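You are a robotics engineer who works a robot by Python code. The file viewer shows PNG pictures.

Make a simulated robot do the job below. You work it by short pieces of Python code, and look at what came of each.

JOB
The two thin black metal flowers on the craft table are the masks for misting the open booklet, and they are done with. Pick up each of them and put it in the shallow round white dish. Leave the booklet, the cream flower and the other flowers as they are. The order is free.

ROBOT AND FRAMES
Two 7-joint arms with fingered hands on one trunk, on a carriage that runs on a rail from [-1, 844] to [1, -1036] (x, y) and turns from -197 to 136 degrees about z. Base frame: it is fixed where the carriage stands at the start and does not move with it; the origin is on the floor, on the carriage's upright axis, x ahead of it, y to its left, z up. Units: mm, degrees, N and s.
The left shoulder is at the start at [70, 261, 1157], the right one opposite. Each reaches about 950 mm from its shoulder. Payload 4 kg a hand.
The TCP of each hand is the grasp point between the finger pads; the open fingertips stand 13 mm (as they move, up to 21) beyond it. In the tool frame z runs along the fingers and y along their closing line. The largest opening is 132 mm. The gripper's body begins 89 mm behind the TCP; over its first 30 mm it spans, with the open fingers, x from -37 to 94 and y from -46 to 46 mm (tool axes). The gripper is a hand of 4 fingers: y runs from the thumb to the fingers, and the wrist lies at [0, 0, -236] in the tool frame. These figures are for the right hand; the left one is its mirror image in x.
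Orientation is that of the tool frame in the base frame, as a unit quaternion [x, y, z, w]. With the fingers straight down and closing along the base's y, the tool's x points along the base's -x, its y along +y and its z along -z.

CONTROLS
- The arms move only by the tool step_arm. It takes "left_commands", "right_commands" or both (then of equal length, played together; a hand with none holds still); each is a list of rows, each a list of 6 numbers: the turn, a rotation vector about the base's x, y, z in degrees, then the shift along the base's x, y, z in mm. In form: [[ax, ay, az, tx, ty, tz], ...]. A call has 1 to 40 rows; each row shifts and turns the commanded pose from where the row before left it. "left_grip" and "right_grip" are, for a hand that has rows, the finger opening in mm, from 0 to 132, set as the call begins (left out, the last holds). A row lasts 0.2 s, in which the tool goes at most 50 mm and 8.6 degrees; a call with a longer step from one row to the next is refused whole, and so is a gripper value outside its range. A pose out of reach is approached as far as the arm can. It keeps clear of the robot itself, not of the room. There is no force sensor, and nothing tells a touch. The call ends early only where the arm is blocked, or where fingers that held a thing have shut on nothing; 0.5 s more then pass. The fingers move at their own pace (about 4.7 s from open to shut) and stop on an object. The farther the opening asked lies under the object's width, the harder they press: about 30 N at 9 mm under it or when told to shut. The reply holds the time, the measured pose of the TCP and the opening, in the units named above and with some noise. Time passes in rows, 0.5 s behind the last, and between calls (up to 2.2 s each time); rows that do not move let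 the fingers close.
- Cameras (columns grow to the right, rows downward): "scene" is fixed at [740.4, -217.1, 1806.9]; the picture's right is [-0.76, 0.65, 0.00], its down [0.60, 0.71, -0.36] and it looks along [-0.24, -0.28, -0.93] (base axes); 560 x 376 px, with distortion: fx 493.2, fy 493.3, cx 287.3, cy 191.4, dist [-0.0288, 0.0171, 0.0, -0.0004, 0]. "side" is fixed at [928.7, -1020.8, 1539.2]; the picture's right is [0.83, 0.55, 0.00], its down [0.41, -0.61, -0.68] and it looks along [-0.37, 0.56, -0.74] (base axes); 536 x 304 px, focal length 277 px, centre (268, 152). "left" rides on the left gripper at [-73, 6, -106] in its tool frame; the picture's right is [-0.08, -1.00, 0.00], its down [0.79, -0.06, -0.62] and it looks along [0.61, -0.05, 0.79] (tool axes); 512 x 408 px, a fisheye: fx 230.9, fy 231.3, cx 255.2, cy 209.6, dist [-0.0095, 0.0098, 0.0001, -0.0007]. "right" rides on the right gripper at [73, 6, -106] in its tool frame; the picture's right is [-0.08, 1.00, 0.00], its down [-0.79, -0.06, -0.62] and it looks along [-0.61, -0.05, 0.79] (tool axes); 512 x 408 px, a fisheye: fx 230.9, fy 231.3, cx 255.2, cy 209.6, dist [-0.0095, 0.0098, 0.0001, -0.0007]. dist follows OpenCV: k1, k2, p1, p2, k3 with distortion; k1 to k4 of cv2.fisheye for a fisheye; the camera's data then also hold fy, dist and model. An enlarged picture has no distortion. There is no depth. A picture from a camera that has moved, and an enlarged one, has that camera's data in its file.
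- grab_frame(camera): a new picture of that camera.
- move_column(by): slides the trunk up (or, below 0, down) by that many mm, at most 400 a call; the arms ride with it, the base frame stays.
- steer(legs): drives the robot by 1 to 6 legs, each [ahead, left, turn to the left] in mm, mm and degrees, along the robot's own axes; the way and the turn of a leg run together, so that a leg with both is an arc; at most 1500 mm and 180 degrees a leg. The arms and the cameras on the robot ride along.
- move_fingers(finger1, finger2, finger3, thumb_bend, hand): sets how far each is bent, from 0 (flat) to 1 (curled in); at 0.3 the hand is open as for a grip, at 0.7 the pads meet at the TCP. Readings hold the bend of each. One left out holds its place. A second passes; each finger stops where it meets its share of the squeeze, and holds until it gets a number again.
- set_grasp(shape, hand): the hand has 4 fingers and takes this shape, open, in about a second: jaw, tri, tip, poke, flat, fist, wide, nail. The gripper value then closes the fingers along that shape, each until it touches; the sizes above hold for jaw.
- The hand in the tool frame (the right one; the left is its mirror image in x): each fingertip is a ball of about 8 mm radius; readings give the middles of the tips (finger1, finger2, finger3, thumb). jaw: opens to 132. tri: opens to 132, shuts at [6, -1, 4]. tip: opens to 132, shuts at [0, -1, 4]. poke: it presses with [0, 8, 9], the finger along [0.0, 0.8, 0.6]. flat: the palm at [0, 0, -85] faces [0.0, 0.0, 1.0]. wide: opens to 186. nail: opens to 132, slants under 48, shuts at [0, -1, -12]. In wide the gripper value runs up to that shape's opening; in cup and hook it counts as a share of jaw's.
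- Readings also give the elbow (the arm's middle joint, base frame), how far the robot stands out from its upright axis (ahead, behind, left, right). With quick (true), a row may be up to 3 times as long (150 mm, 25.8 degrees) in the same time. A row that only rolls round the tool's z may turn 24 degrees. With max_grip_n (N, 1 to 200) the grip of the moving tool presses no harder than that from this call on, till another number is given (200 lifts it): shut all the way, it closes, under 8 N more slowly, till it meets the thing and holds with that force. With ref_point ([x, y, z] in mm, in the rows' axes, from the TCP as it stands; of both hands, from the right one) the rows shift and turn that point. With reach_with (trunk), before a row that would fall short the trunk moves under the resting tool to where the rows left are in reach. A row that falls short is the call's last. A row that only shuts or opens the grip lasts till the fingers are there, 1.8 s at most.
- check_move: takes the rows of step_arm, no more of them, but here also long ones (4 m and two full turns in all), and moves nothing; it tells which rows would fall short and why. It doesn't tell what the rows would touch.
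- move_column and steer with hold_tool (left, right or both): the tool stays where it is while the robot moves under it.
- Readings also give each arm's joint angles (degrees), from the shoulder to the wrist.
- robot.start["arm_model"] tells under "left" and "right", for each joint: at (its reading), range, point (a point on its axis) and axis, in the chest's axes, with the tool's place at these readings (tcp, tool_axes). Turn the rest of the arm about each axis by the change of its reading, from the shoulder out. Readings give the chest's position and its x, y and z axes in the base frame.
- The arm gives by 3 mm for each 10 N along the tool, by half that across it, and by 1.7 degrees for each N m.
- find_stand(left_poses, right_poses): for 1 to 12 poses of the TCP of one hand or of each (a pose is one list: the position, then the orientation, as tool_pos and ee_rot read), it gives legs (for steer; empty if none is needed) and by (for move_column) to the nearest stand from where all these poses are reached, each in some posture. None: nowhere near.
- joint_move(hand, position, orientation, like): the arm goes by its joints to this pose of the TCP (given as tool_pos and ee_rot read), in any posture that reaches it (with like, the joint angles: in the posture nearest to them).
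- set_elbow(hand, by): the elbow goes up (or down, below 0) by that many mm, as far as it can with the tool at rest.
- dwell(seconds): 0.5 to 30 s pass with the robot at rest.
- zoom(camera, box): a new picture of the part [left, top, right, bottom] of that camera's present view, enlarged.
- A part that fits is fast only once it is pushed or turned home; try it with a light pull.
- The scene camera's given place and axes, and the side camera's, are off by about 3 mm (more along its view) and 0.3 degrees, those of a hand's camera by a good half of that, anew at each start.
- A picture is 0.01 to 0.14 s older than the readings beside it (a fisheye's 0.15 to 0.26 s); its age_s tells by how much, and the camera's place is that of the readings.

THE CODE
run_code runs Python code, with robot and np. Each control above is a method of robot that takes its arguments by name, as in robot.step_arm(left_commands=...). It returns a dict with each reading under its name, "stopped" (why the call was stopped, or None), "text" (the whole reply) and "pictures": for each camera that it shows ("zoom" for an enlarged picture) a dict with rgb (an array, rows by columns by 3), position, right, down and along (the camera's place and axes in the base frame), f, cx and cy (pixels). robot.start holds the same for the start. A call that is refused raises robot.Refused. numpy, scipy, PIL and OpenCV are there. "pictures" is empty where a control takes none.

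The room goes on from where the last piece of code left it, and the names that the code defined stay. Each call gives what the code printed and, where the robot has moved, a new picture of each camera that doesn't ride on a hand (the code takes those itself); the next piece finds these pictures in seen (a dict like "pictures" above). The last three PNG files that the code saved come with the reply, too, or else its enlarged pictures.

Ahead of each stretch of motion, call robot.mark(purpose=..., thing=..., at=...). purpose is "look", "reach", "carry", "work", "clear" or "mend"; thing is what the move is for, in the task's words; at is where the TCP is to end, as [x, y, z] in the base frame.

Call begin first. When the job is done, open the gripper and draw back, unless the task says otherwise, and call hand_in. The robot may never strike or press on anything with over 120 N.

Request:
begin()

```text
The code runs in /workdir/runs/start0.
t: 0.0
left_tool_pos: [612.7, -47.6, 1092.2]
left_ee_rot: [0.0, 1.0, 0.0, -0.001]
left_width: 131.8
left_shape: jaw
left_bend: [0.3, 0.3, 0.3, 0.3]
left_fingertips: [[-22.9, 74.0, 5.2], [0.0, 74.1, 5.1], [22.3, 74.0, 4.1], [0.0, -76.4, 4.0]]
left_joint angles: [93.2, -2.7, -64.5, 72.1, 85.1, -115.2, 164.5]
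left_elbow: [439.0, 213.6, 1191.8]
right_tool_pos: [274.1, -399.5, 1015.3]
right_ee_rot: [0.0, 1.0, 0.0, 0.0]
right_width: 132.0
right_shape: jaw
right_bend: [0.3, 0.3, 0.3, 0.3]
right_fingertips: [[22.8, 74.6, 4.9], [0.5, 74.2, 4.9], [-23.1, 73.6, 4.3], [0.0, -73.9, 2.7]]
right_joint angles: [-10.0, 79.9, 36.2, 135.9, -77.9, 115.2, 134.5]
right_elbow: [89.9, -632.2, 1106.9]
trunk travel left (down, up): [-634.0, 306.0]
robot x, y, heading: [-3.1, -1.0, 0.0]
stands out: [713.0, 218.0, 1054.0, 1246.0]
chest position: [-1.0, -0.0, 1156.8]
chest axes: [[1.0, 0.0, 0.0], [0.0, 1.0, 0.0], [0.0, 0.0, 1.0]]
at 0 s; pictures: scene, side
```

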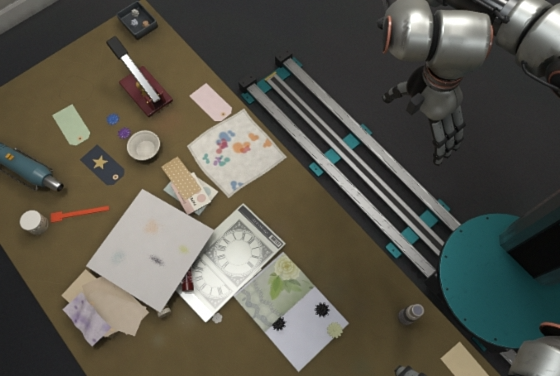

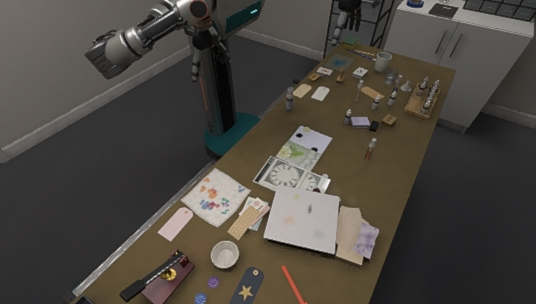

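```python
from PIL import Image
import cv2
print(robot.start.keys())
for k,v in robot.start['pictures'].items():
    print(k,{a:b for a,b in v.items() if a!='rgb'})
def sv(p,name,s=1):
    im=Image.fromarray(p['rgb'])
    if s!=1: im=im.resize((int(im.width*s),int(im.height*s)),Image.LANCZOS)
    im.save(name)
r=robot.zoom(camera='scene',box=[255,275,375,355]); z1=r['pictures']['zoom']; print({a:b for a,b in z1.items() if a!='rgb'},z1['rgb'].shape)
r=robot.zoom(camera='side',box=[270,115,350,175]); z2=r['pictures']['zoom']; print({a:b for a,b in z2.items() if a!='rgb'},z2['rgb'].shape)
sv(z1,'z1.png');sv(z2,'z2.png');sv(robot.start['pictures']['scene'],'s.png',2.5)
print(robot.start['arm_model'])
```

```text
dict_keys(['stopped', 'text', 't', 'left_tool_pos', 'left_ee_rot', 'left_width', 'left_shape', 'left_bend', 'left_fingertips', 'left_joint angles', 'left_elbow', 'right_tool_pos', 'right_ee_rot', 'right_width', 'right_shape', 'right_bend', 'right_fingertips', 'right_joint angles', 'right_elbow', 'trunk travel left (down, up)', 'robot x, y, heading', 'stands out', 'chest position', 'chest axes', 'pictures', 'arm_model'])
scene {'position': array([ 740.4, -217.1, 1806.9]), 'right': array([-0.7606,  0.6492,  0.    ]), 'down': array([ 0.6047,  0.7084, -0.3639]), 'along': array([-0.2363, -0.2768, -0.9314]), 'f': 493.2, 'cx': 287.3, 'cy': 191.4, 'fy': 493.3, 'dist': array([-0.0288,  0.0171,  0.    , -0.0004,  0.    ]), 'model': 'radial', 'age_s': 0.021}
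right {'position': array([ 201.4, -392.2, 1121.8]), 'right': array([ 7.490e-02,  9.971e-01, -1.000e-04]), 'down': array([ 0.7851, -0.0589,  0.6166]), 'along': array([ 0.6149, -0.0463, -0.7873]), 'f': 230.9, 'cx': 255.2, 'cy': 209.6, 'fy': 231.3, 'dist': array([-0.0095,  0.0098,  0.0001, -0.0007]), 'model': 'fisheye', 'age_s': 0.253}
left {'position': array([ 686. ,  -41.8, 1198.3]), 'right': array([ 0.0771, -0.997 , -0.0011]), 'down': array([-0.7848, -0.0615,  0.6167]), 'along': array([-0.6149, -0.0467, -0.7873]), 'f': 230.9, 'cx': 255.2, 'cy': 209.6, 'fy': 231.3, 'dist': array([-0.0095,  0.0098,  0.0001, -0.0007]), 'model': 'fisheye', 'age_s': 0.21}
side {'position': array([  928.7, -1020.8,  1539.2]), 'right': array([0.8336, 0.5524, 0.    ]), 'down': array([ 0.4071, -0.6143, -0.676 ]), 'along': array([-0.3734,  0.5635, -0.7369]), 'f': 277.0, 'cx': 268.0, 'cy': 152.0, 'age_s': 0.023}
{'position': array([ 740.4, -217.1, 1806.9]), 'right': array([-0.7606,  0.6492,  0.    ]), 'down': array([ 0.6047,  0.7084, -0.3639]), 'along': array([-0.2363, -0.2768, -0.9314]), 'f': 2292.7, 'cx': 150.6, 'cy': -388.5, 'age_s': 0.021} (375, 560, 3)
{'position': array([  928.7, -1020.8,  1539.2]), 'right': array([0.8336, 0.5524, 0.    ]), 'down': array([ 0.4071, -0.6143, -0.676 ]), 'along': array([-0.3734,  0.5635, -0.7369]), 'f': 1403.3, 'cx': 55.2, 'cy': 187.5, 'age_s': 0.023} (304, 536, 3)
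{'left': {'at': [93.23, -2.7, -64.46, 72.11, 85.12, -115.17, 164.51], 'range': [[-66.0, 170.0], [-23.0, 147.0], [-147.0, 147.0], [2.0, 144.0], [-164.0, 164.0], [-115.0, 115.0], [-172.0, 172.0]], 'point': [[70.0, 187.9, 0.0], [70.0, 261.0, 0.0], [181.5, 255.7, 6.3], [439.5, 215.2, 34.4], [495.5, 130.3, 76.9], [612.5, -48.3, 172.2], [612.4, -48.3, 117.2]], 'axis': [[0.0, -1.0, 0.0], [-0.0564, 0.0, 0.9984], [-0.9973, 0.0471, -0.0564], [0.0306, -0.4307, -0.902], [-0.2428, 0.8722, -0.4247], [-0.9635, -0.2679, 0.0008], [0.0009, -0.0004, 1.0]], 'slides': [False, False, False, False, False, False, False], 'tcp': [612.3, -48.2, -64.1], 'tool_axes': [[-1.0, -0.0009, 0.0009], [-0.0009, 1.0, 0.0004], [-0.0009, 0.0004, -1.0]]}, 'right': {'at': [-9.96, 79.86, 36.15, 135.91, -77.85, 115.16, 134.52], 'range': [[-66.0, 170.0], [-23.0, 147.0], [-147.0, 147.0], [2.0, 144.0], [-164.0, 164.0], [-115.0, 115.0], [-172.0, 172.0]], 'point': [[70.0, -188.0, 0.0], [70.0, -261.1, 0.0], [66.6, -371.1, -19.4], [86.7, -631.1, -51.1], [174.4, -587.7, -0.1], [273.9, -399.0, 95.5], [273.9, -398.9, 40.5]], 'axis': [[0.0, -1.0, 0.0], [-0.9849, 0.0, 0.1729], [-0.0304, -0.9844, -0.1734], [-0.4436, -0.1421, 0.8849], [0.645, 0.6348, 0.4253], [-0.7016, 0.7125, 0.0005], [-0.0002, 0.0005, -1.0]], 'slides': [False, False, False, False, False, False, False], 'tcp': [273.9, -398.9, -140.9], 'tool_axes': [[-1.0, -0.0007, 0.0002], [-0.0007, 1.0, 0.0005], [-0.0002, 0.0005, -1.0]]}}
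at 0 s; pictures: z1.png, z2.png, s.png
```

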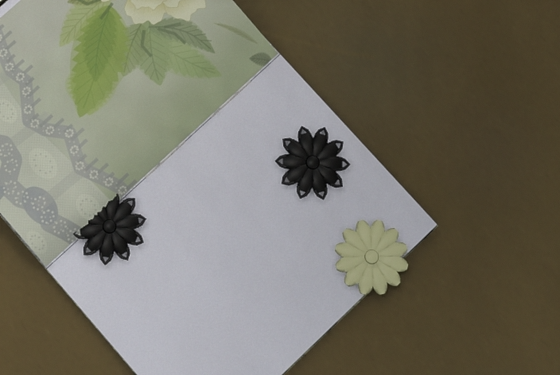

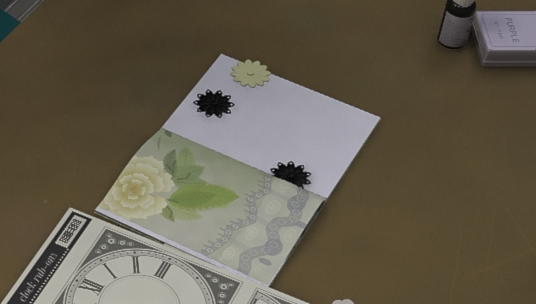

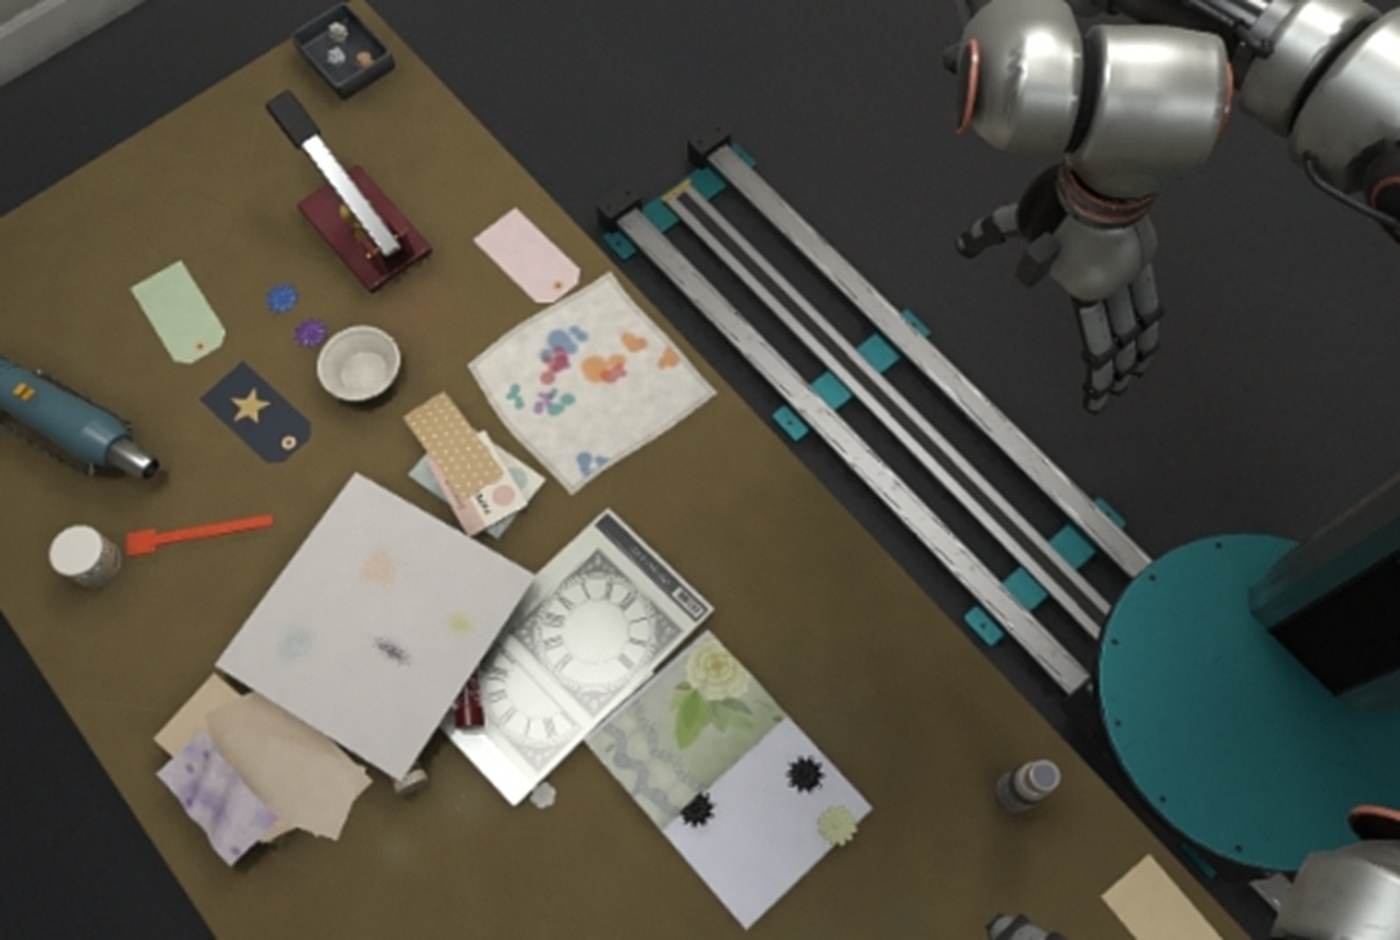

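```python
def Z(cam,box,name,s=1):
    p=robot.zoom(camera=cam,box=box)['pictures']['zoom']; sv(p,name,s); return p
a1=Z('scene',[259,308,299,338],'a1.png',2)
a2=Z('side',[296,138,330,160],'a2.png',2)
sv(robot.start['pictures']['left'],'l.png',2)
```

```text
at 0 s; pictures: a1.png, a2.png, l.png
```

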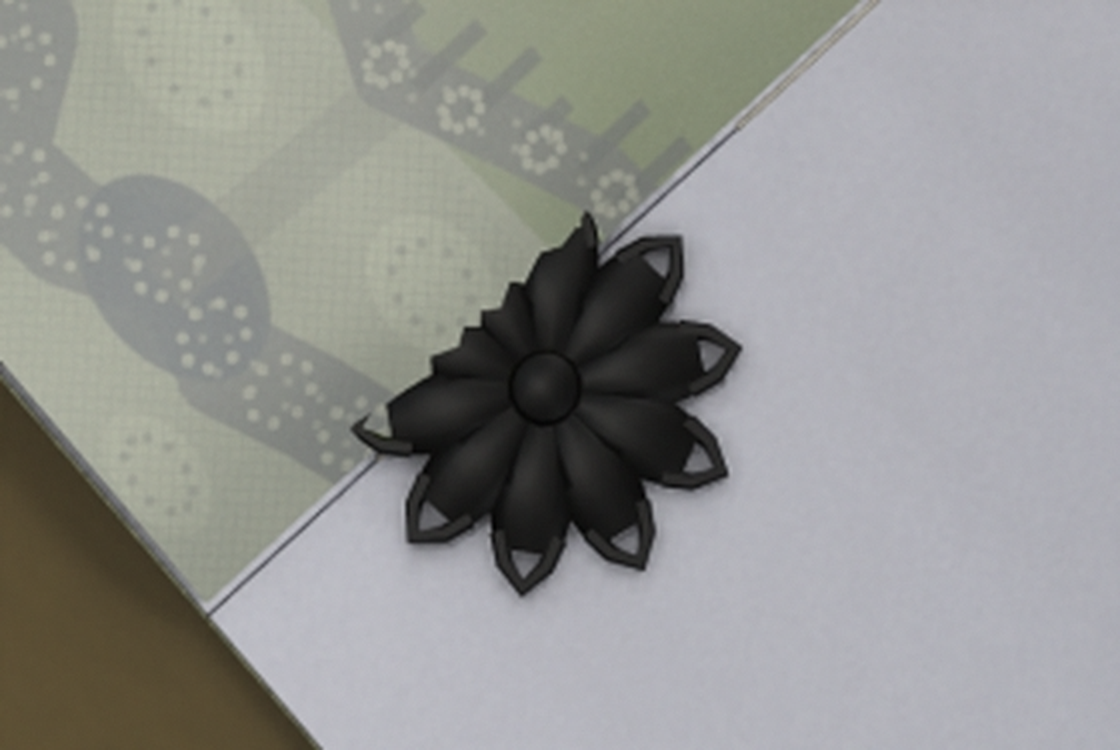

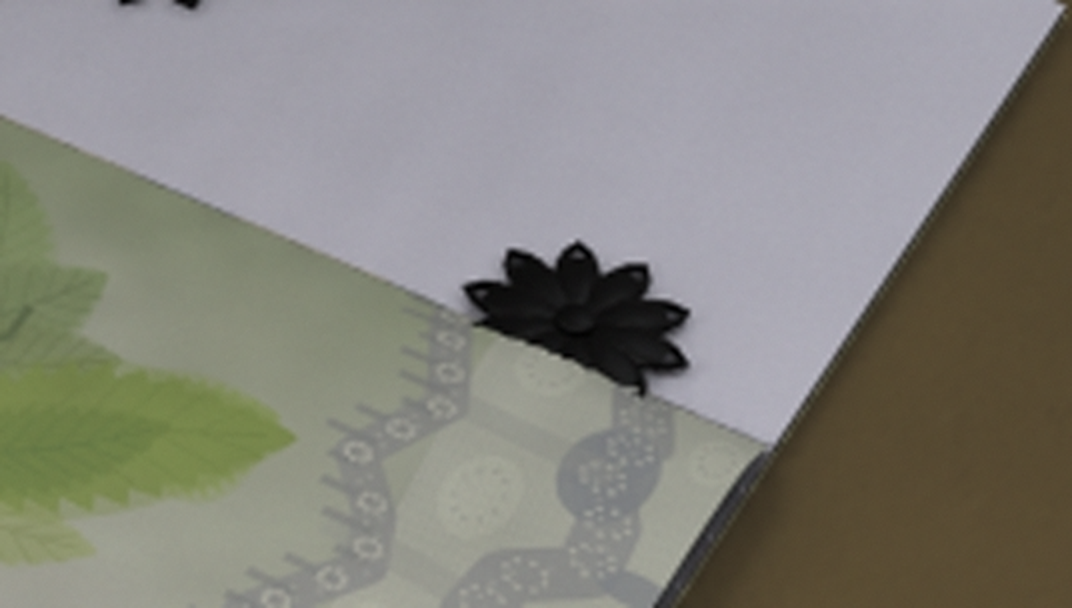

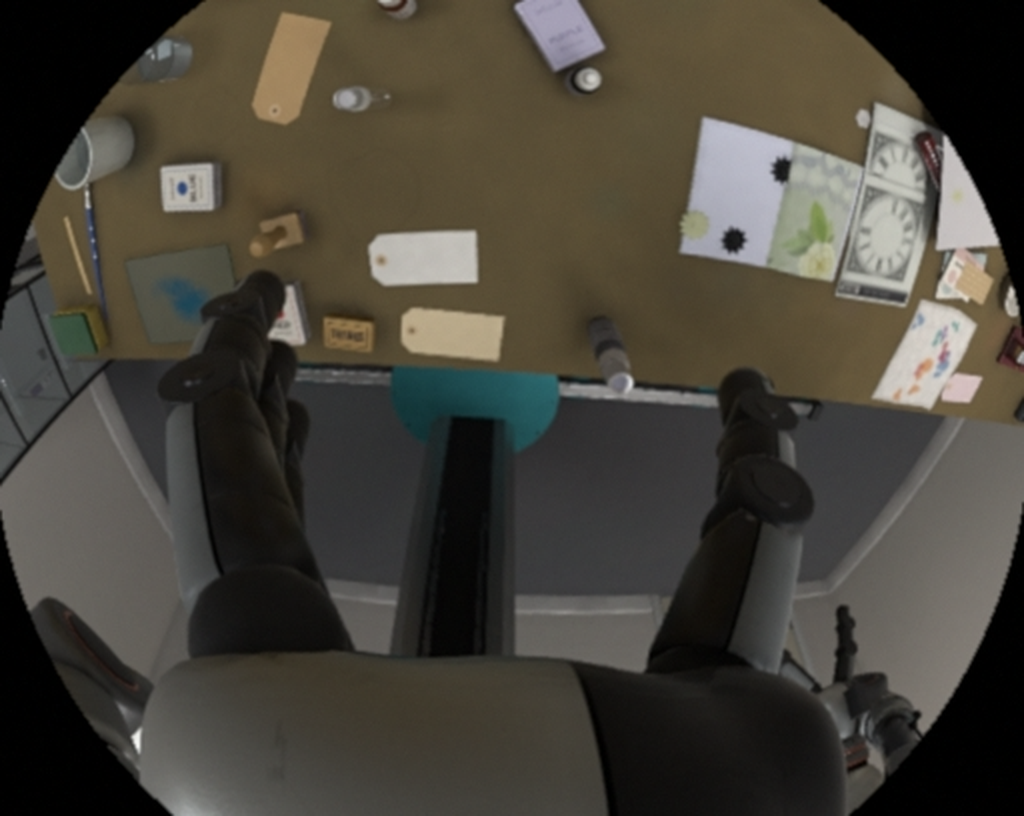

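```python
b1=Z('scene',[302,295,346,325],'b1.png',2)
b2=Z('side',[285,124,321,146],'b2.png',2)
b3=Z('left',[335,55,435,145],'b3.png',2)
print({a:b for a,b in b3.items() if a!='rgb'},b3['rgb'].shape)
```

```text
{'position': array([ 686. ,  -41.8, 1198.3]), 'right': array([ 0.0771, -0.997 , -0.0011]), 'down': array([-0.7848, -0.0615,  0.6167]), 'along': array([-0.6149, -0.0467, -0.7873]), 'f': 580.9, 'cx': -215.5, 'cy': 655.1, 'age_s': 0.21} (512, 512, 3)
at 0 s; pictures: b1.png, b2.png, b3.png
```

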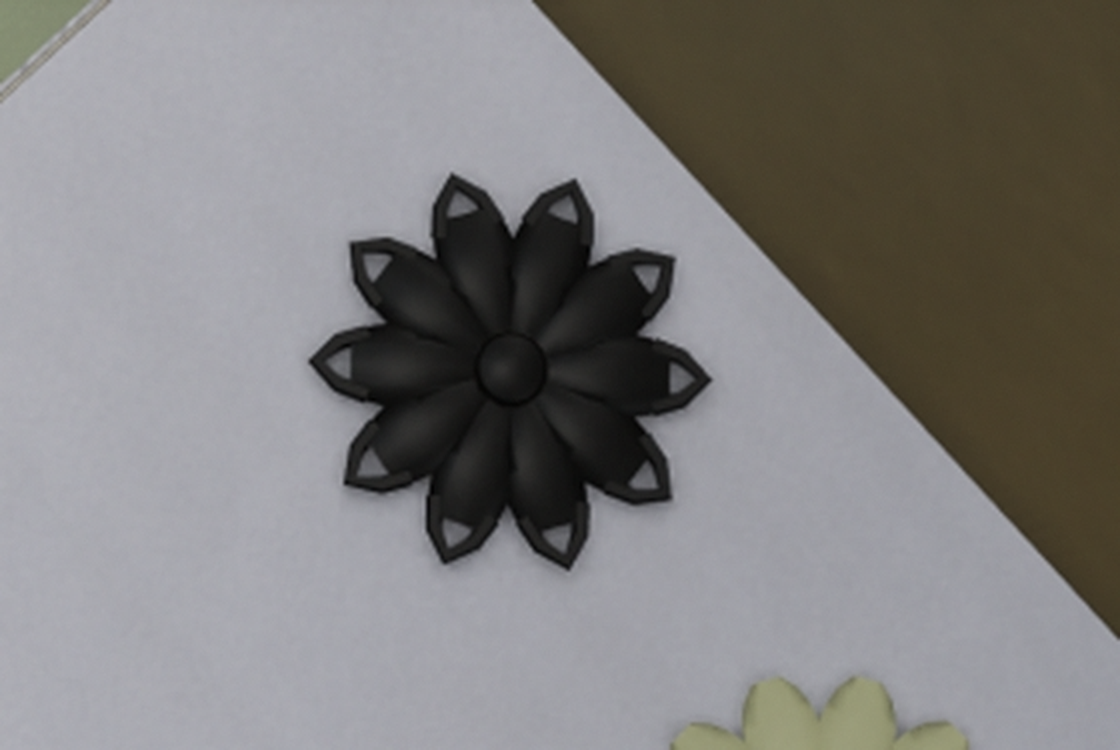

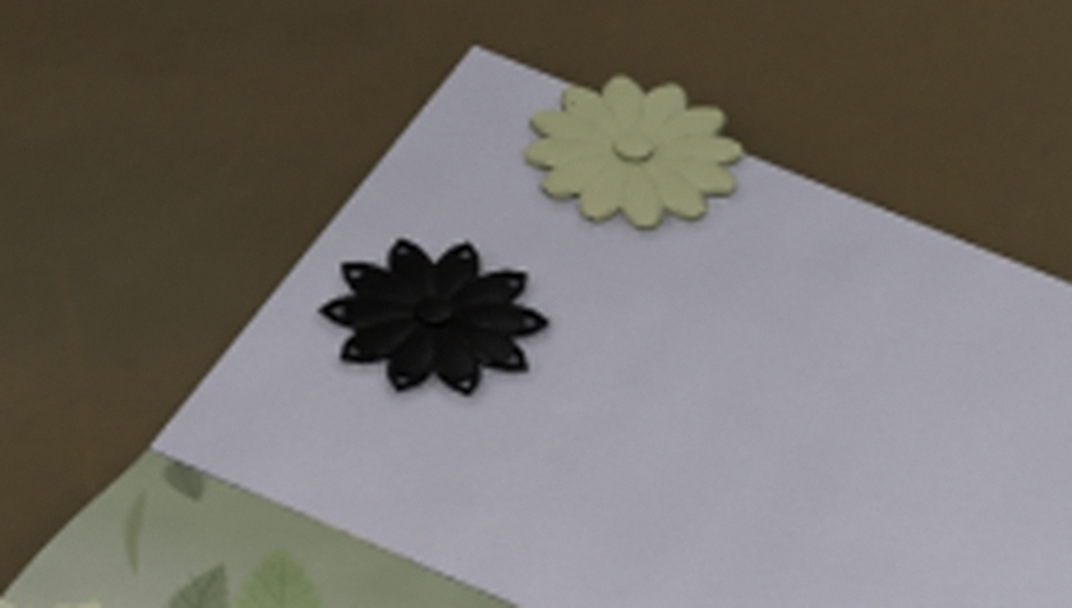

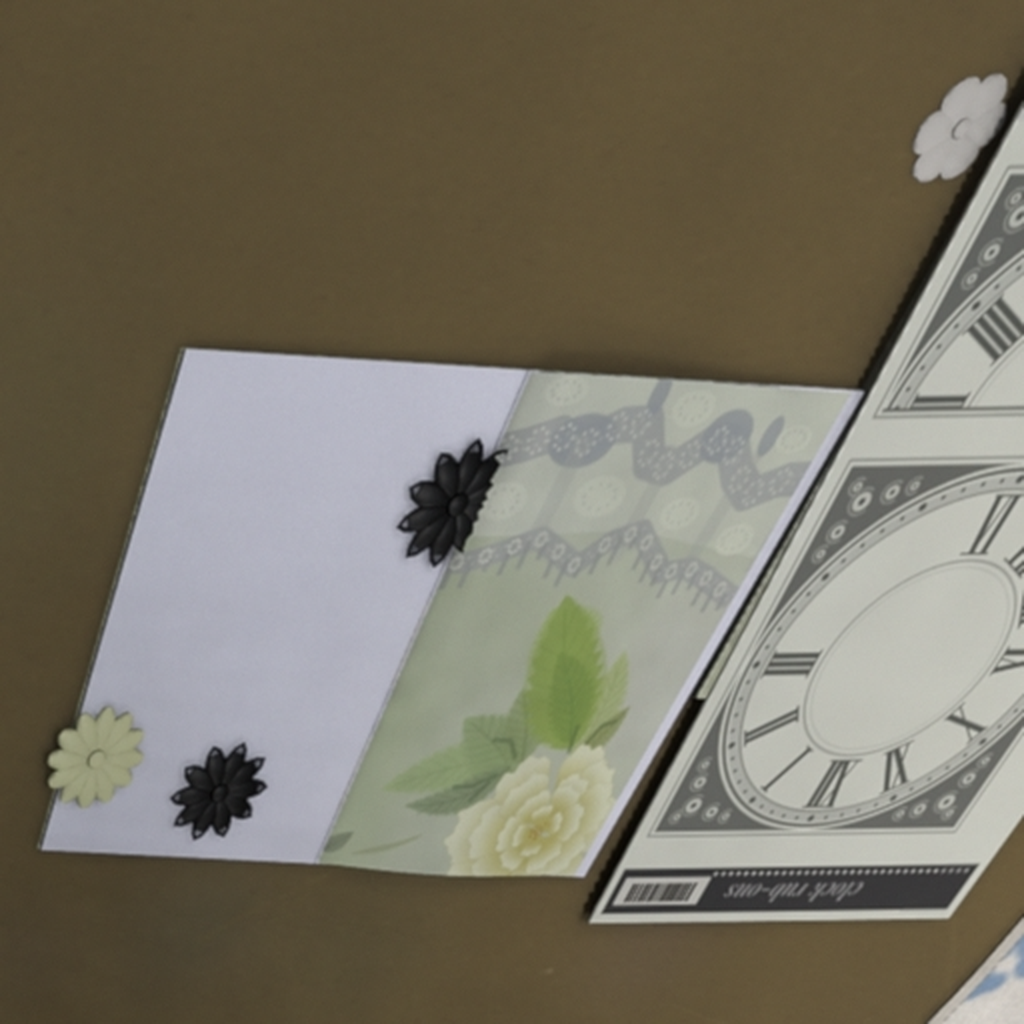

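```python
d1=Z('scene',[100,115,180,175],'d1.png',2)
d2=Z('side',[195,235,255,275],'d2.png',2)
sv(robot.start['pictures']['right'],'r.png',2)
```

```text
at 0 s; pictures: d1.png, d2.png, r.png
```

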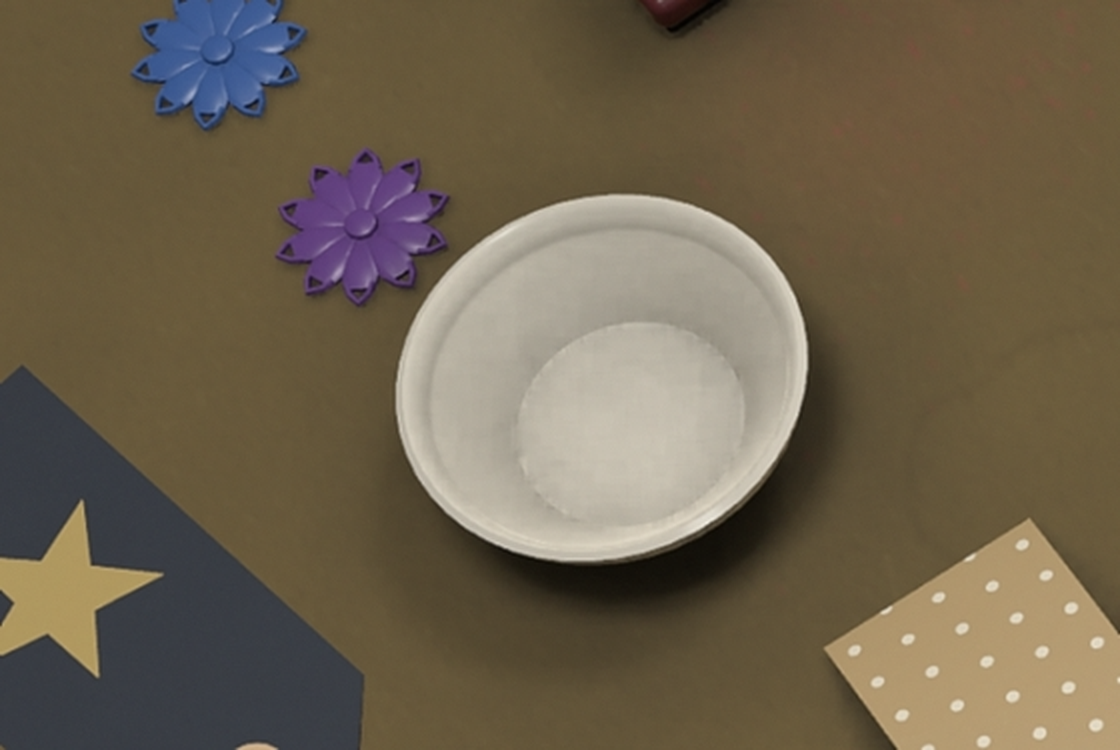

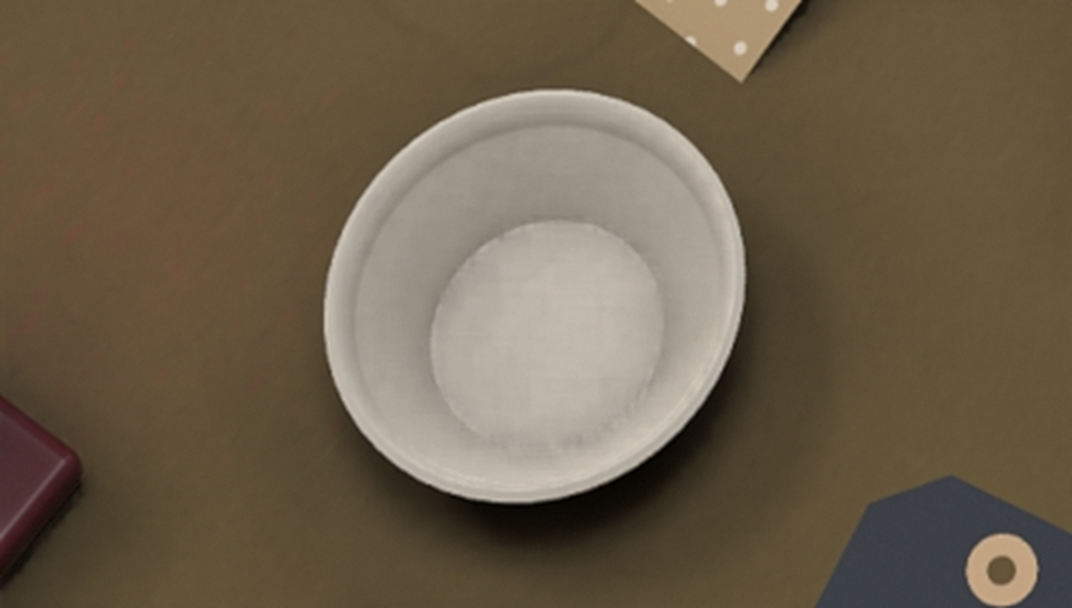

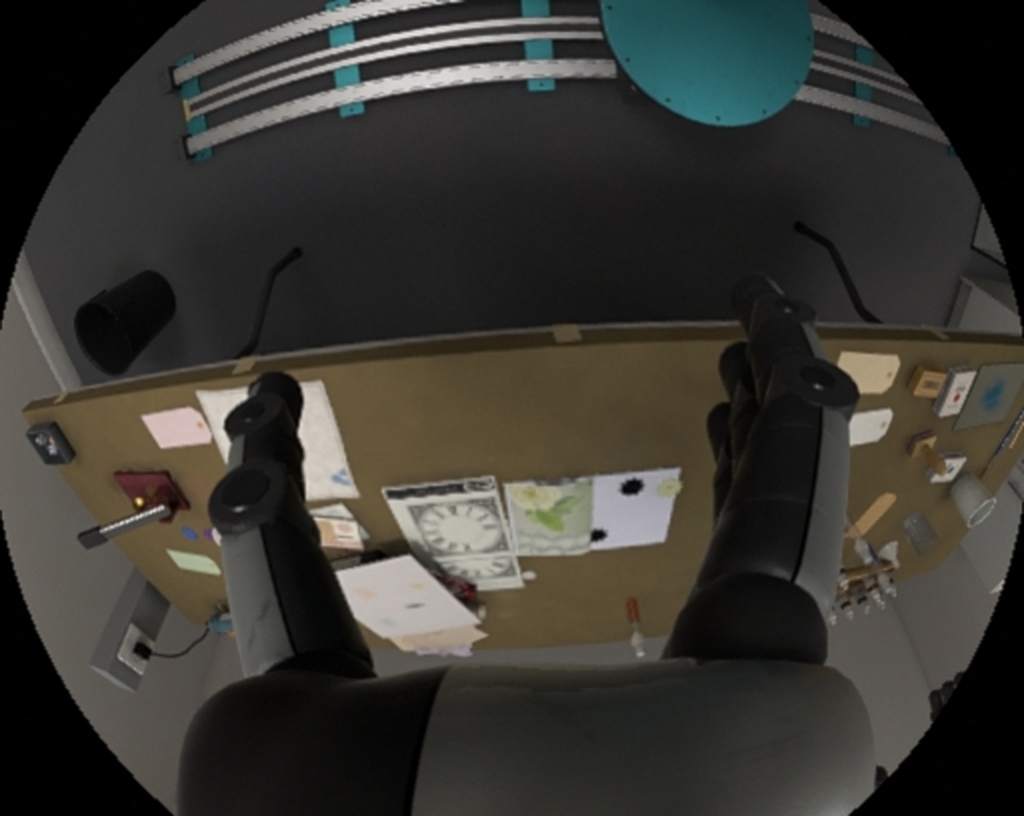

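```python
b4=Z('right',[280,225,350,285],'b4.png',2)
a4=Z('right',[250,225,320,285],'a4.png',2)
def ray(p,u,v,s=2):
    u=(u+0.5)/s-0.5; v=(v+0.5)/s-0.5
    d=p['along']+p['right']*(u-p['cx'])/p['f']+p['down']*(v-p['cy'])/p.get('fy',p['f'])
    return np.array(p['position'],float),d/np.linalg.norm(d)
def tri(rs):
    A=np.zeros((3,3));b=np.zeros(3)
    for o,d in rs:
        M=np.eye(3)-np.outer(d,d);A+=M;b+=M@o
    x=np.linalg.solve(A,b)
    return x.round(1),[round(float(np.linalg.norm(np.cross(x-o,d))),1) for o,d in rs]
def onz(r,z):
    o,d=r; return o+d*(z-o[2])/d[2]
print('A',tri([ray(a1,545,388),ray(a2,574,319),ray(b3,456,505)]))
print('B',tri([ray(b1,511,369),ray(b2,433,311),ray(b3,219,792)]))
print('dish bottom',tri([ray(d1,631,424),ray(d2,547,335)]))
print('dish rim',tri([ray(d1,602,378),ray(d2,535,296)]))
```

```text
A (array([ 679. , -317.1,  761.9]), [0.1, 2.9, 2.8])
B (array([ 591.9, -279.6,  761. ]), [0.2, 2.9, 3.0])
dish bottom (array([ 658.6, -827.7,  761.3]), [1.1, 1.1])
dish rim (array([ 658.7, -828. ,  780.3]), [1.1, 1.1])
at 0 s; pictures: b4.png, a4.png
```

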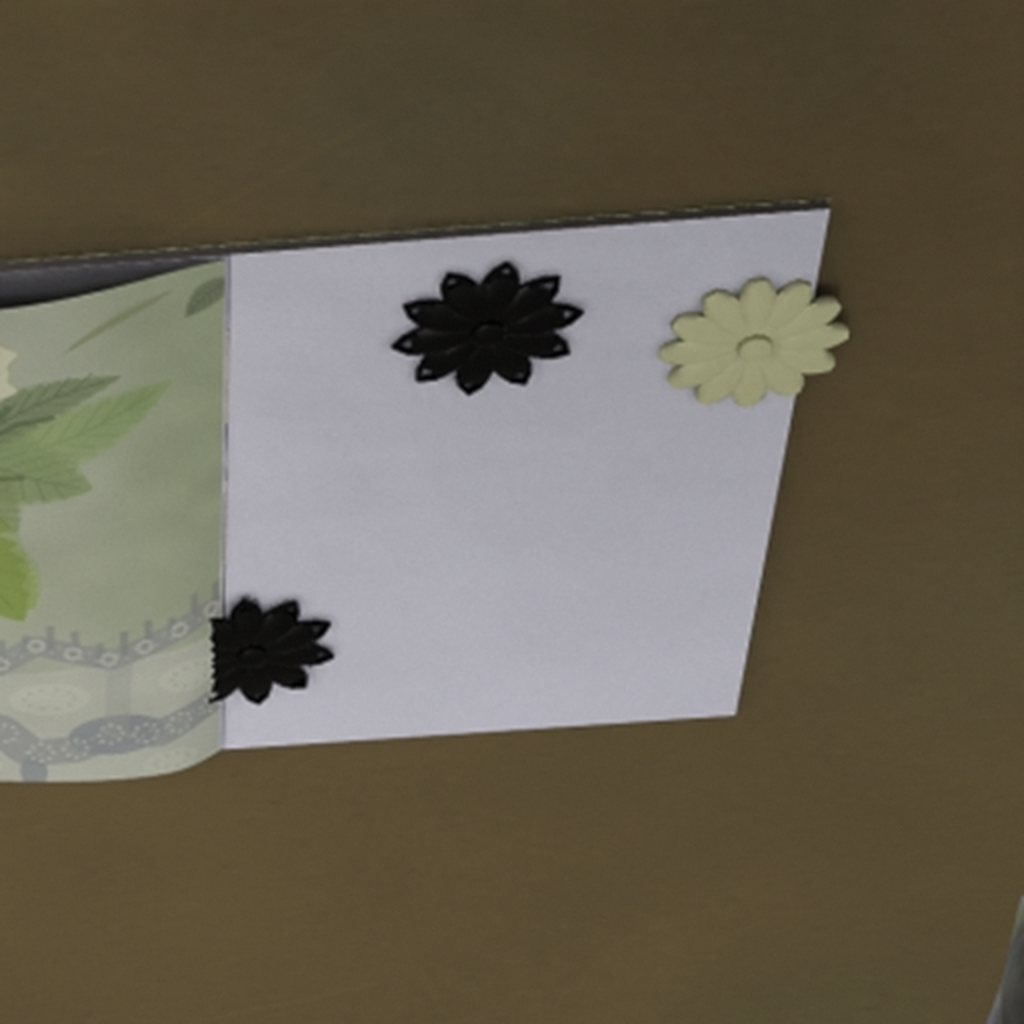

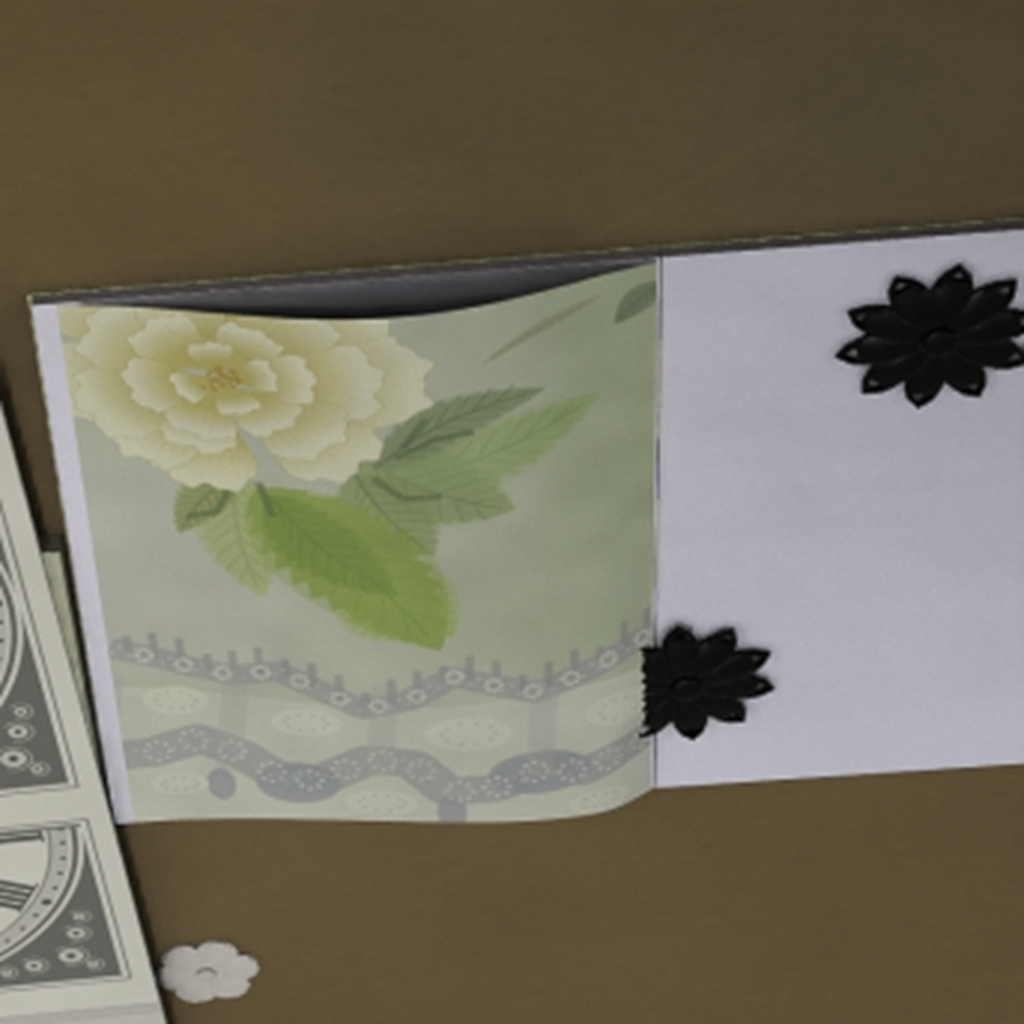

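```python
print('A',tri([ray(a1,545,388),ray(a2,574,319),ray(b3,456,505),ray(b4,252,657)]))
print('B',tri([ray(b1,511,369),ray(b2,433,311),ray(b3,219,792),ray(b4,488,333)]))
print('A hands',tri([ray(b3,456,505),ray(b4,252,657)]))
print('B hands',tri([ray(b3,219,792),ray(b4,488,333)]))
print('cream',tri([ray(z1,372,257,1),ray(b2,633,148),ray(b3,97,758),ray(b4,755,350)]))
print('corner near+y',tri([ray(z1,437,225,1),ray(b2,475,45),ray(b3,42,849),ray(b4,830,209)]))
print('corner far+y',tri([ray(a2,1065,5),ray(b3,185,349),ray(b4,736,715)]))
print('fold near',tri([ray(z1,279,55,1),ray(b2,151,447),ray(b3,318,863),ray(b4,229,255)]))
print('fold far',tri([ray(a1,209,615),ray(a2,772,446),ray(b3,529,370),ray(b4,223,749)]))
zz=759
tipsB=[(453,174),(576,179),(674,258),(711,380),(670,499),(570,570),(445,563),(345,483),(309,361),(351,242)]
P=np.array([onz(ray(b1,*t),zz) for t in tipsB]);c=P.mean(0);print(c)
for p in P: print(np.linalg.norm(p-c).round(1),np.degrees(np.arctan2(*(p-c)[1::-1])).round(1))
tipsA=[(588,211),(682,236),(741,348),(726,474),(643,569),(522,596),(408,541),(352,429)]
P=np.array([onz(ray(a1,*t),zz) for t in tipsA]);c=(P[1]+P[6]+P[2]+P[7])/4;print(c)
for p in P: print(np.linalg.norm(p-c).round(1),np.degrees(np.arctan2(*(p-c)[1::-1])).round(1))
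for t in [(397,390),(808,355),(620,194),(590,563)]: print(onz(ray(d1,*t),780))
for t in [(518,430),(745,410),(640,322)]: print(onz(ray(d1,*t),761))
print('purple', onz(ray(d1,361,223),757))
```

```text
A (array([ 679.3, -317.2,  763. ]), [0.2, 3.1, 2.8, 1.0])
B (array([ 592.4, -279.8,  762.1]), [0.5, 3.1, 2.9, 1.0])
A hands (array([ 682. , -316.8,  761.9]), [0.4, 0.4])
B hands (array([ 595. , -279.3,  760.8]), [0.2, 0.2])
cream (array([ 600. , -232.6,  762.2]), [0.8, 3.0, 2.8, 1.1])
corner near+y (array([ 568.3, -224. ,  760.3]), [0.8, 2.8, 2.5, 0.8])
corner far+y (array([ 709.1, -219.8,  760.4]), [3.0, 2.7, 0.7])
fold near (array([ 571.5, -325.8,  761. ]), [0.8, 2.7, 2.4, 0.4])
fold far (array([ 712. , -321.5,  760.9]), [0.3, 3.0, 2.8, 0.6])
[ 591.72020321 -279.4829518   759.        ]
16.8 -115.3
16.9 -151.1
16.8 173.0
16.8 136.8
16.8 100.6
17.0 65.1
16.8 29.1
16.8 -7.2
16.9 -43.1
16.9 -79.4
[ 678.89823868 -317.3121511   759.        ]
14.8 -143.8
16.7 -172.9
16.5 150.9
16.5 114.7
16.6 78.7
16.8 43.1
16.7 6.8
16.4 -28.9
[ 690.18217725 -850.41661863  780.        ]
[ 627.7944442  -806.72720164  780.        ]
[ 635.18884349 -857.59431741  780.        ]
[ 682.98551512 -797.65738694  780.        ]
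[ 676.55930224 -840.22597334  761.        ]
[ 641.49587158 -815.82769798  761.        ]
[ 645.99421662 -844.17176298  761.        ]
purple [ 674.32224995 -899.07536602  757.        ]
at 0 s; pictures: none, as the robot has not moved
```

```python
from scipy.spatial.transform import Rotation as R
R0=R.from_quat([0,1,0,0])
def Q(yaw): return (R.from_euler('z',yaw,degrees=True)*R0)
def pose(p,yaw): return list(map(float,p))+list(map(float,Q(yaw).as_quat()))
print(robot.find_stand(right_poses=[pose([594,-279,765],65),pose([681,-317,765],79),pose([659,-828,780],70),pose([659,-828,850],70),pose([681,-317,850],79)]))
print(robot.find_stand(right_poses=[pose([594,-279,765],65)]))
print(robot.check_move(right_commands=[[0,0,65,320,120,-195],[0,0,0,0,0,-55]])['text'])
S=robot.start['pictures']
print('bottle top',tri([ray(S['scene'],417,310,1),ray(S['side'],290,89,1)]))
print('press handle',tri([ray(S['scene'],112,41,1),ray(S['side'],124,296,1)]))
print('white board corners',tri([ray(S['scene'],143,189,1),ray(S['side'],264,237,1)]),tri([ray(S['scene'],213,230,1),ray(S['side'],278,187,1)]),tri([ray(S['scene'],159,312,1),ray(S['side'],338,196,1)]))
```

```text
{'stopped': None, 'text': 'legs: [[0.3, -374.2, 0.0], [0.0, 0.0, 30.0]]\nby: 0.0', 'legs': [[0.3, -374.2, 0.0], [0.0, 0.0, 30.0]], 'by': 0.0, 'pictures': {}}
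{'stopped': None, 'text': 'legs: []\nby: 0.0', 'legs': [], 'by': 0.0, 'pictures': {}}
right hand would fall short: row 1, 2 (row 1: joint 1, 2 at its end (1 is at the shoulder); short by 13.0 mm and 2.0 degrees; another posture of the arm reaches the last pose; with reach_with the robot looks for a place from which the rows are in reach)
right fingertips at the last pose, as now bent (base frame): [[517.0, -268.0, 761.0], [527.0, -248.0, 761.0], [536.0, -227.0, 761.0], [662.0, -310.0, 762.0]]
bottle top (array([ 469.6, -158.4,  866. ]), [2.2, 2.2])
press handle (array([  565.8, -1046.1,   869.5]), [3.1, 3.1])
white board corners (array([ 722.3, -730.4,  791.9]), [0.2, 0.2]) (array([ 661.1, -556.9,  785.1]), [0.1, 0.1]) (array([ 845.6, -487.5,  796.8]), [3.2, 3.2])
at 0 s; pictures: scene, side
```

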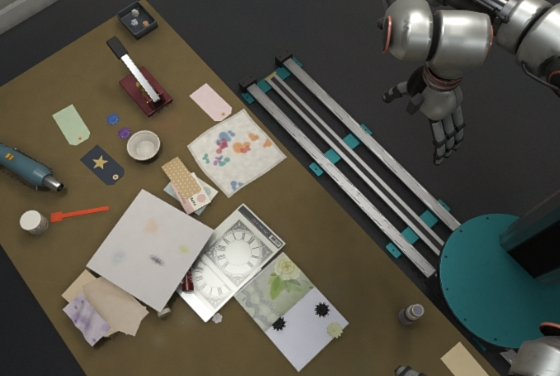

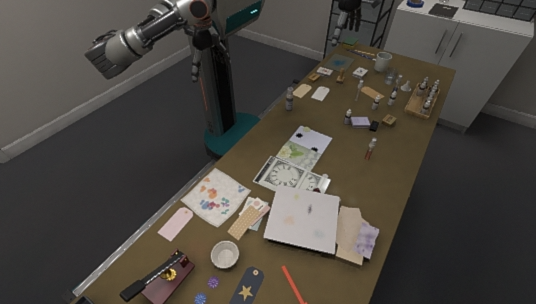

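```python
from scipy.interpolate import CubicSpline, PchipInterpolator
def path(way,step=38,astep=7.0,n=None):
    # way: list of [x,y,z,yaw]; smooth curve with eased ends
    W=np.array(way,float)
    d=np.maximum(np.linalg.norm(np.diff(W[:,:3],axis=0),axis=1),np.abs(np.diff(W[:,3]))*step/astep)
    s=np.r_[0,np.cumsum(d)]
    f=PchipInterpolator(s,W) if len(W)>2 else (lambda t: W[0]+np.outer(t/s[-1],W[1]-W[0]))
    N=n or max(2,int(np.ceil(s[-1]/step))+2)
    while True:
        v=np.minimum(1,np.minimum(np.arange(1,N+1),np.arange(N,0,-1))/3.0)
        t=np.r_[0,np.cumsum(v)]/v.sum()*s[-1]
        P=f(t);D=np.diff(P,axis=0)
        if np.linalg.norm(D[:,:3],axis=1).max()<=48 and np.abs(D[:,3]).max()<=8.4: break
        N+=1
    return [[0,0,float(x[3]),float(x[0]),float(x[1]),float(x[2])] for x in D]
st=[274.1,-399.5,1015.3,0]
for name,w in {'straight':[st,[594,-279,820,65]],
          'yaw29':[st,[594,-279,820,29]],
          'yaw0':[st,[594,-279,820,0]],
          'fwd first':[st,[480,-380,950,35],[594,-279,820,65]],
          'down first':[st,[420,-370,870,30],[594,-279,820,65]],
          'A straight':[st,[681,-317,820,79]],
          }.items():
    rows=path(w); print(name,len(rows),robot.check_move(right_commands=rows)['text'])
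```

```text
straight 13 right hand would fall short: row 13 (row 13: joint 1, 2 at its end (1 is at the shoulder); short by 13.0 mm and 2.0 degrees; another posture of the arm reaches the last pose; with reach_with the robot looks for a place from which the rows are in reach)
right fingertips at the last pose, as now bent (base frame): [[517.0, -267.0, 815.0], [527.0, -247.0, 815.0], [537.0, -226.0, 815.0], [662.0, -309.0, 816.0]]
yaw29 13 right hand would fall short: row 13 (row 13: joint 1, 2 at its end (1 is at the shoulder); short by 13.0 mm and 1.0 degrees; another posture of the arm reaches the last pose; with reach_with the robot looks for a place from which the rows are in reach)
right fingertips at the last pose, as now bent (base frame): [[538.0, -224.0, 815.0], [558.0, -213.0, 815.0], [578.0, -202.0, 815.0], [630.0, -343.0, 816.0]]
yaw0 13 right hand would fall short: row 13 (row 13: joint 1, 2 at its end (1 is at the shoulder); short by 13.0 mm and 0.0 degrees; another posture of the arm reaches the last pose; with reach_with the robot looks for a place from which the rows are in reach)
right fingertips at the last pose, as now bent (base frame): [[571.0, -204.0, 815.0], [594.0, -204.0, 815.0], [617.0, -204.0, 815.0], [594.0, -353.0, 816.0]]
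fwd first 13 right hand would fall short: row 13 (row 13: joint 1, 2 at its end (1 is at the shoulder); short by 13.0 mm and 1.0 degrees; another posture of the arm reaches the last pose; with reach_with the robot looks for a place from which the rows are in reach)
right fingertips at the last pose, as now bent (base frame): [[517.0, -268.0, 815.0], [527.0, -247.0, 815.0], [536.0, -226.0, 815.0], [662.0, -310.0, 816.0]]
down first 13 right hand would fall short: row 13 (row 13: joint 1, 2 at its end (1 is at the shoulder); short by 15.0 mm and 2.0 degrees; another posture of the arm reaches the last pose; with reach_with the robot looks for a place from which the rows are in reach)
right fingertips at the last pose, as now bent (base frame): [[517.0, -268.0, 816.0], [527.0, -247.0, 816.0], [536.0, -226.0, 816.0], [662.0, -310.0, 816.0]]
A straight 15 right hand would fall short: row 13, 14, 15 (row 13: joint 1, 2 at its end (1 is at the shoulder); short by 24.0 mm and 4.0 degrees; another posture of the arm reaches the last pose; with reach_with the robot looks for a place from which the rows are in reach)
right fingertips at the last pose, as now bent (base frame): [[604.0, -326.0, 816.0], [608.0, -303.0, 816.0], [612.0, -280.0, 816.0], [754.0, -331.0, 817.0]]
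at 0 s; pictures: scene, side
```

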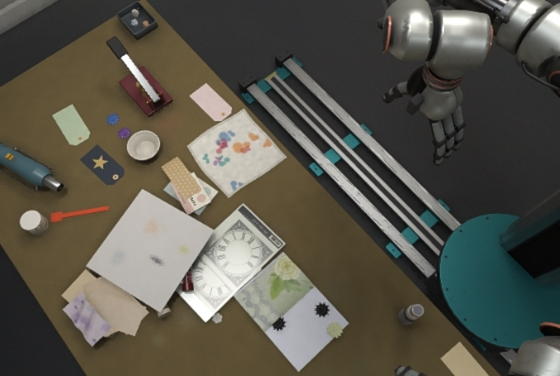

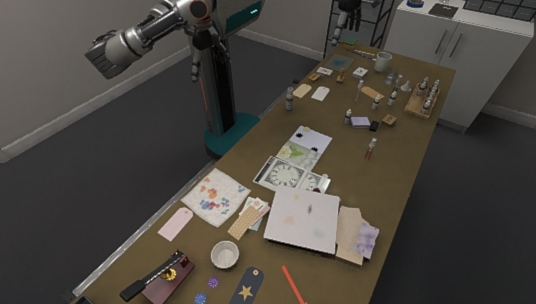

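```python
from scipy.optimize import least_squares
AM=robot.start['arm_model']
def fk(q,hand='right',chest=(-1,0,1156.8),hd=0):
    m=AM[hand];Rm=np.eye(3);t=np.zeros(3);pts=[]
    for i in range(7):
        a=np.array(m['axis'][i]);a=a/np.linalg.norm(a);p=np.array(m['point'][i])
        pts.append(Rm@p+t)
        Ri=R.from_rotvec(a*np.radians(q[i]-m['at'][i])).as_matrix()
        t=t+Rm@(p-Ri@p);Rm=Rm@Ri
    H=R.from_euler('z',hd,degrees=True).as_matrix()
    return H@(Rm@np.array(m['tcp'])+t)+chest,H@Rm@np.array(m['tool_axes']).T,np.array(pts)@H.T+chest
def ik(p,yaw,q0,ez,chest=(-1,0,1156.8),hand='right',hd=0):
    rg=np.array(AM[hand]['range'])
    def f(q):
        x,Rm,pts=fk(q,hand,chest,hd)
        return np.r_[x-p,300*R.from_matrix(Rm@Q(yaw).as_matrix().T).as_rotvec(),0.02*(pts[3][2]-ez)]
    s=least_squares(f,np.clip(q0,rg[:,0]+1,rg[:,1]-1),bounds=(rg[:,0],rg[:,1]))
    return s.x,np.abs(s.fun[:6]).max(),fk(s.x,hand,chest,hd)[2][3]
np.set_printoptions(precision=1,suppress=True,linewidth=160)
qs=np.array(AM['right']['at'])
for ez in (1150,1100,1050,1000,950):
    q,e,el=ik(np.array([594,-279,820]),65,[50,40,50,80,-60,90,60],ez);print(q,round(e,2),el)
qB,e,el=ik(np.array([594,-279,820]),65,[50,40,50,80,-60,90,60],1030)
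for t in np.linspace(0,1,9):
    x,Rm,pts=fk(qs+(qB-qs)*t);print(x,Rm[:,2]*10,pts[3])
for cy in (-250,-300,-350):
  for p,y in (([659,-828,780],70),([681,-317,765],79)):
    q,e,el=ik(np.array(p),y,qB,1030,chest=(-1,cy,1156.8));print(cy,p,q,round(e,2),el)
```

```text
[  90.5   43.4 -107.4   80.8  -86.8   73.2   61.8] 0.0 [ 360.1 -495.6 1150. ]
[ 78.3  44.7 -87.4  80.8 -97.3  83.1  61.4] 0.0 [ 350.3 -500.7 1100. ]
[  66.2   43.1  -67.6   81.3 -107.8   92.8   59.4] 0.0 [ 340.8 -494.5 1050. ]
[  55.3   38.8  -48.5   82.3 -119.3  102.5   55.4] 0.0 [ 331.6 -476.2 1000. ]
[  46.    31.4  -29.7   84.  -133.5  112.5   48.4] 0.0 [ 322.6 -441.9  950. ]
[ 272.9 -398.9 1015.9] [ -0.   0. -10.] [  85.7 -631.1 1105.7]
[ 312.4 -398.8  995.4] [ 0.1  1.1 -9.9] [  96.1 -624.4 1072.8]
[ 353.8 -393.7  969.9] [ 0.1  2.  -9.8] [ 115.8 -614.1 1042.9]
[ 396.1 -381.5  941. ] [ 0.1  2.6 -9.7] [ 143.8 -600.3 1018.4]
[ 438.2 -361.9  910.9] [-0.1  2.9 -9.6] [ 178.3 -583.1 1001.4]
[ 479.  -337.1  881.7] [-0.2  2.8 -9.6] [ 217.4 -562.9  993.5]
[ 517.8 -311.3  855.3] [-0.4  2.3 -9.7] [ 258.5 -540.2  995.5]
[ 555.4 -290.   833.8] [-0.3  1.3 -9.9] [ 299.2 -515.3 1007.8]
[ 594. -279.  820.] [  0.   0. -10.] [ 337.1 -488.8 1030. ]
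-250 [659, -828, 780] [  58.9   39.4  -20.1   32.4 -142.9   92.    -3.2] 0.0 [ 336.5 -739.5 1030. ]
-250 [681, -317, 765] [  68.2    6.1  -65.3   42.1 -120.6   87.8   42.8] 0.0 [ 420.5 -522.7 1030. ]
-300 [659, -828, 780] [  59.    42.9  -39.1   41.7 -125.7   90.8    8.4] 0.0 [ 327.  -800.1 1030. ]
-300 [681, -317, 765] [  67.5   -2.1  -57.8   34.8 -129.2   88.5   41.8] 0.0 [ 418.4 -520.8 1030. ]
-350 [659, -828, 780] [  59.6   43.4  -47.5   49.  -119.4   90.3   17.4] 0.0 [ 326.9 -850.2 1030. ]
-350 [681, -317, 765] [  65.   -13.9  -29.5   26.2 -159.    90.1   36.3] 0.0 [ 404.8 -506.5 1030. ]
at 0 s; pictures: none, as the robot has not moved
```

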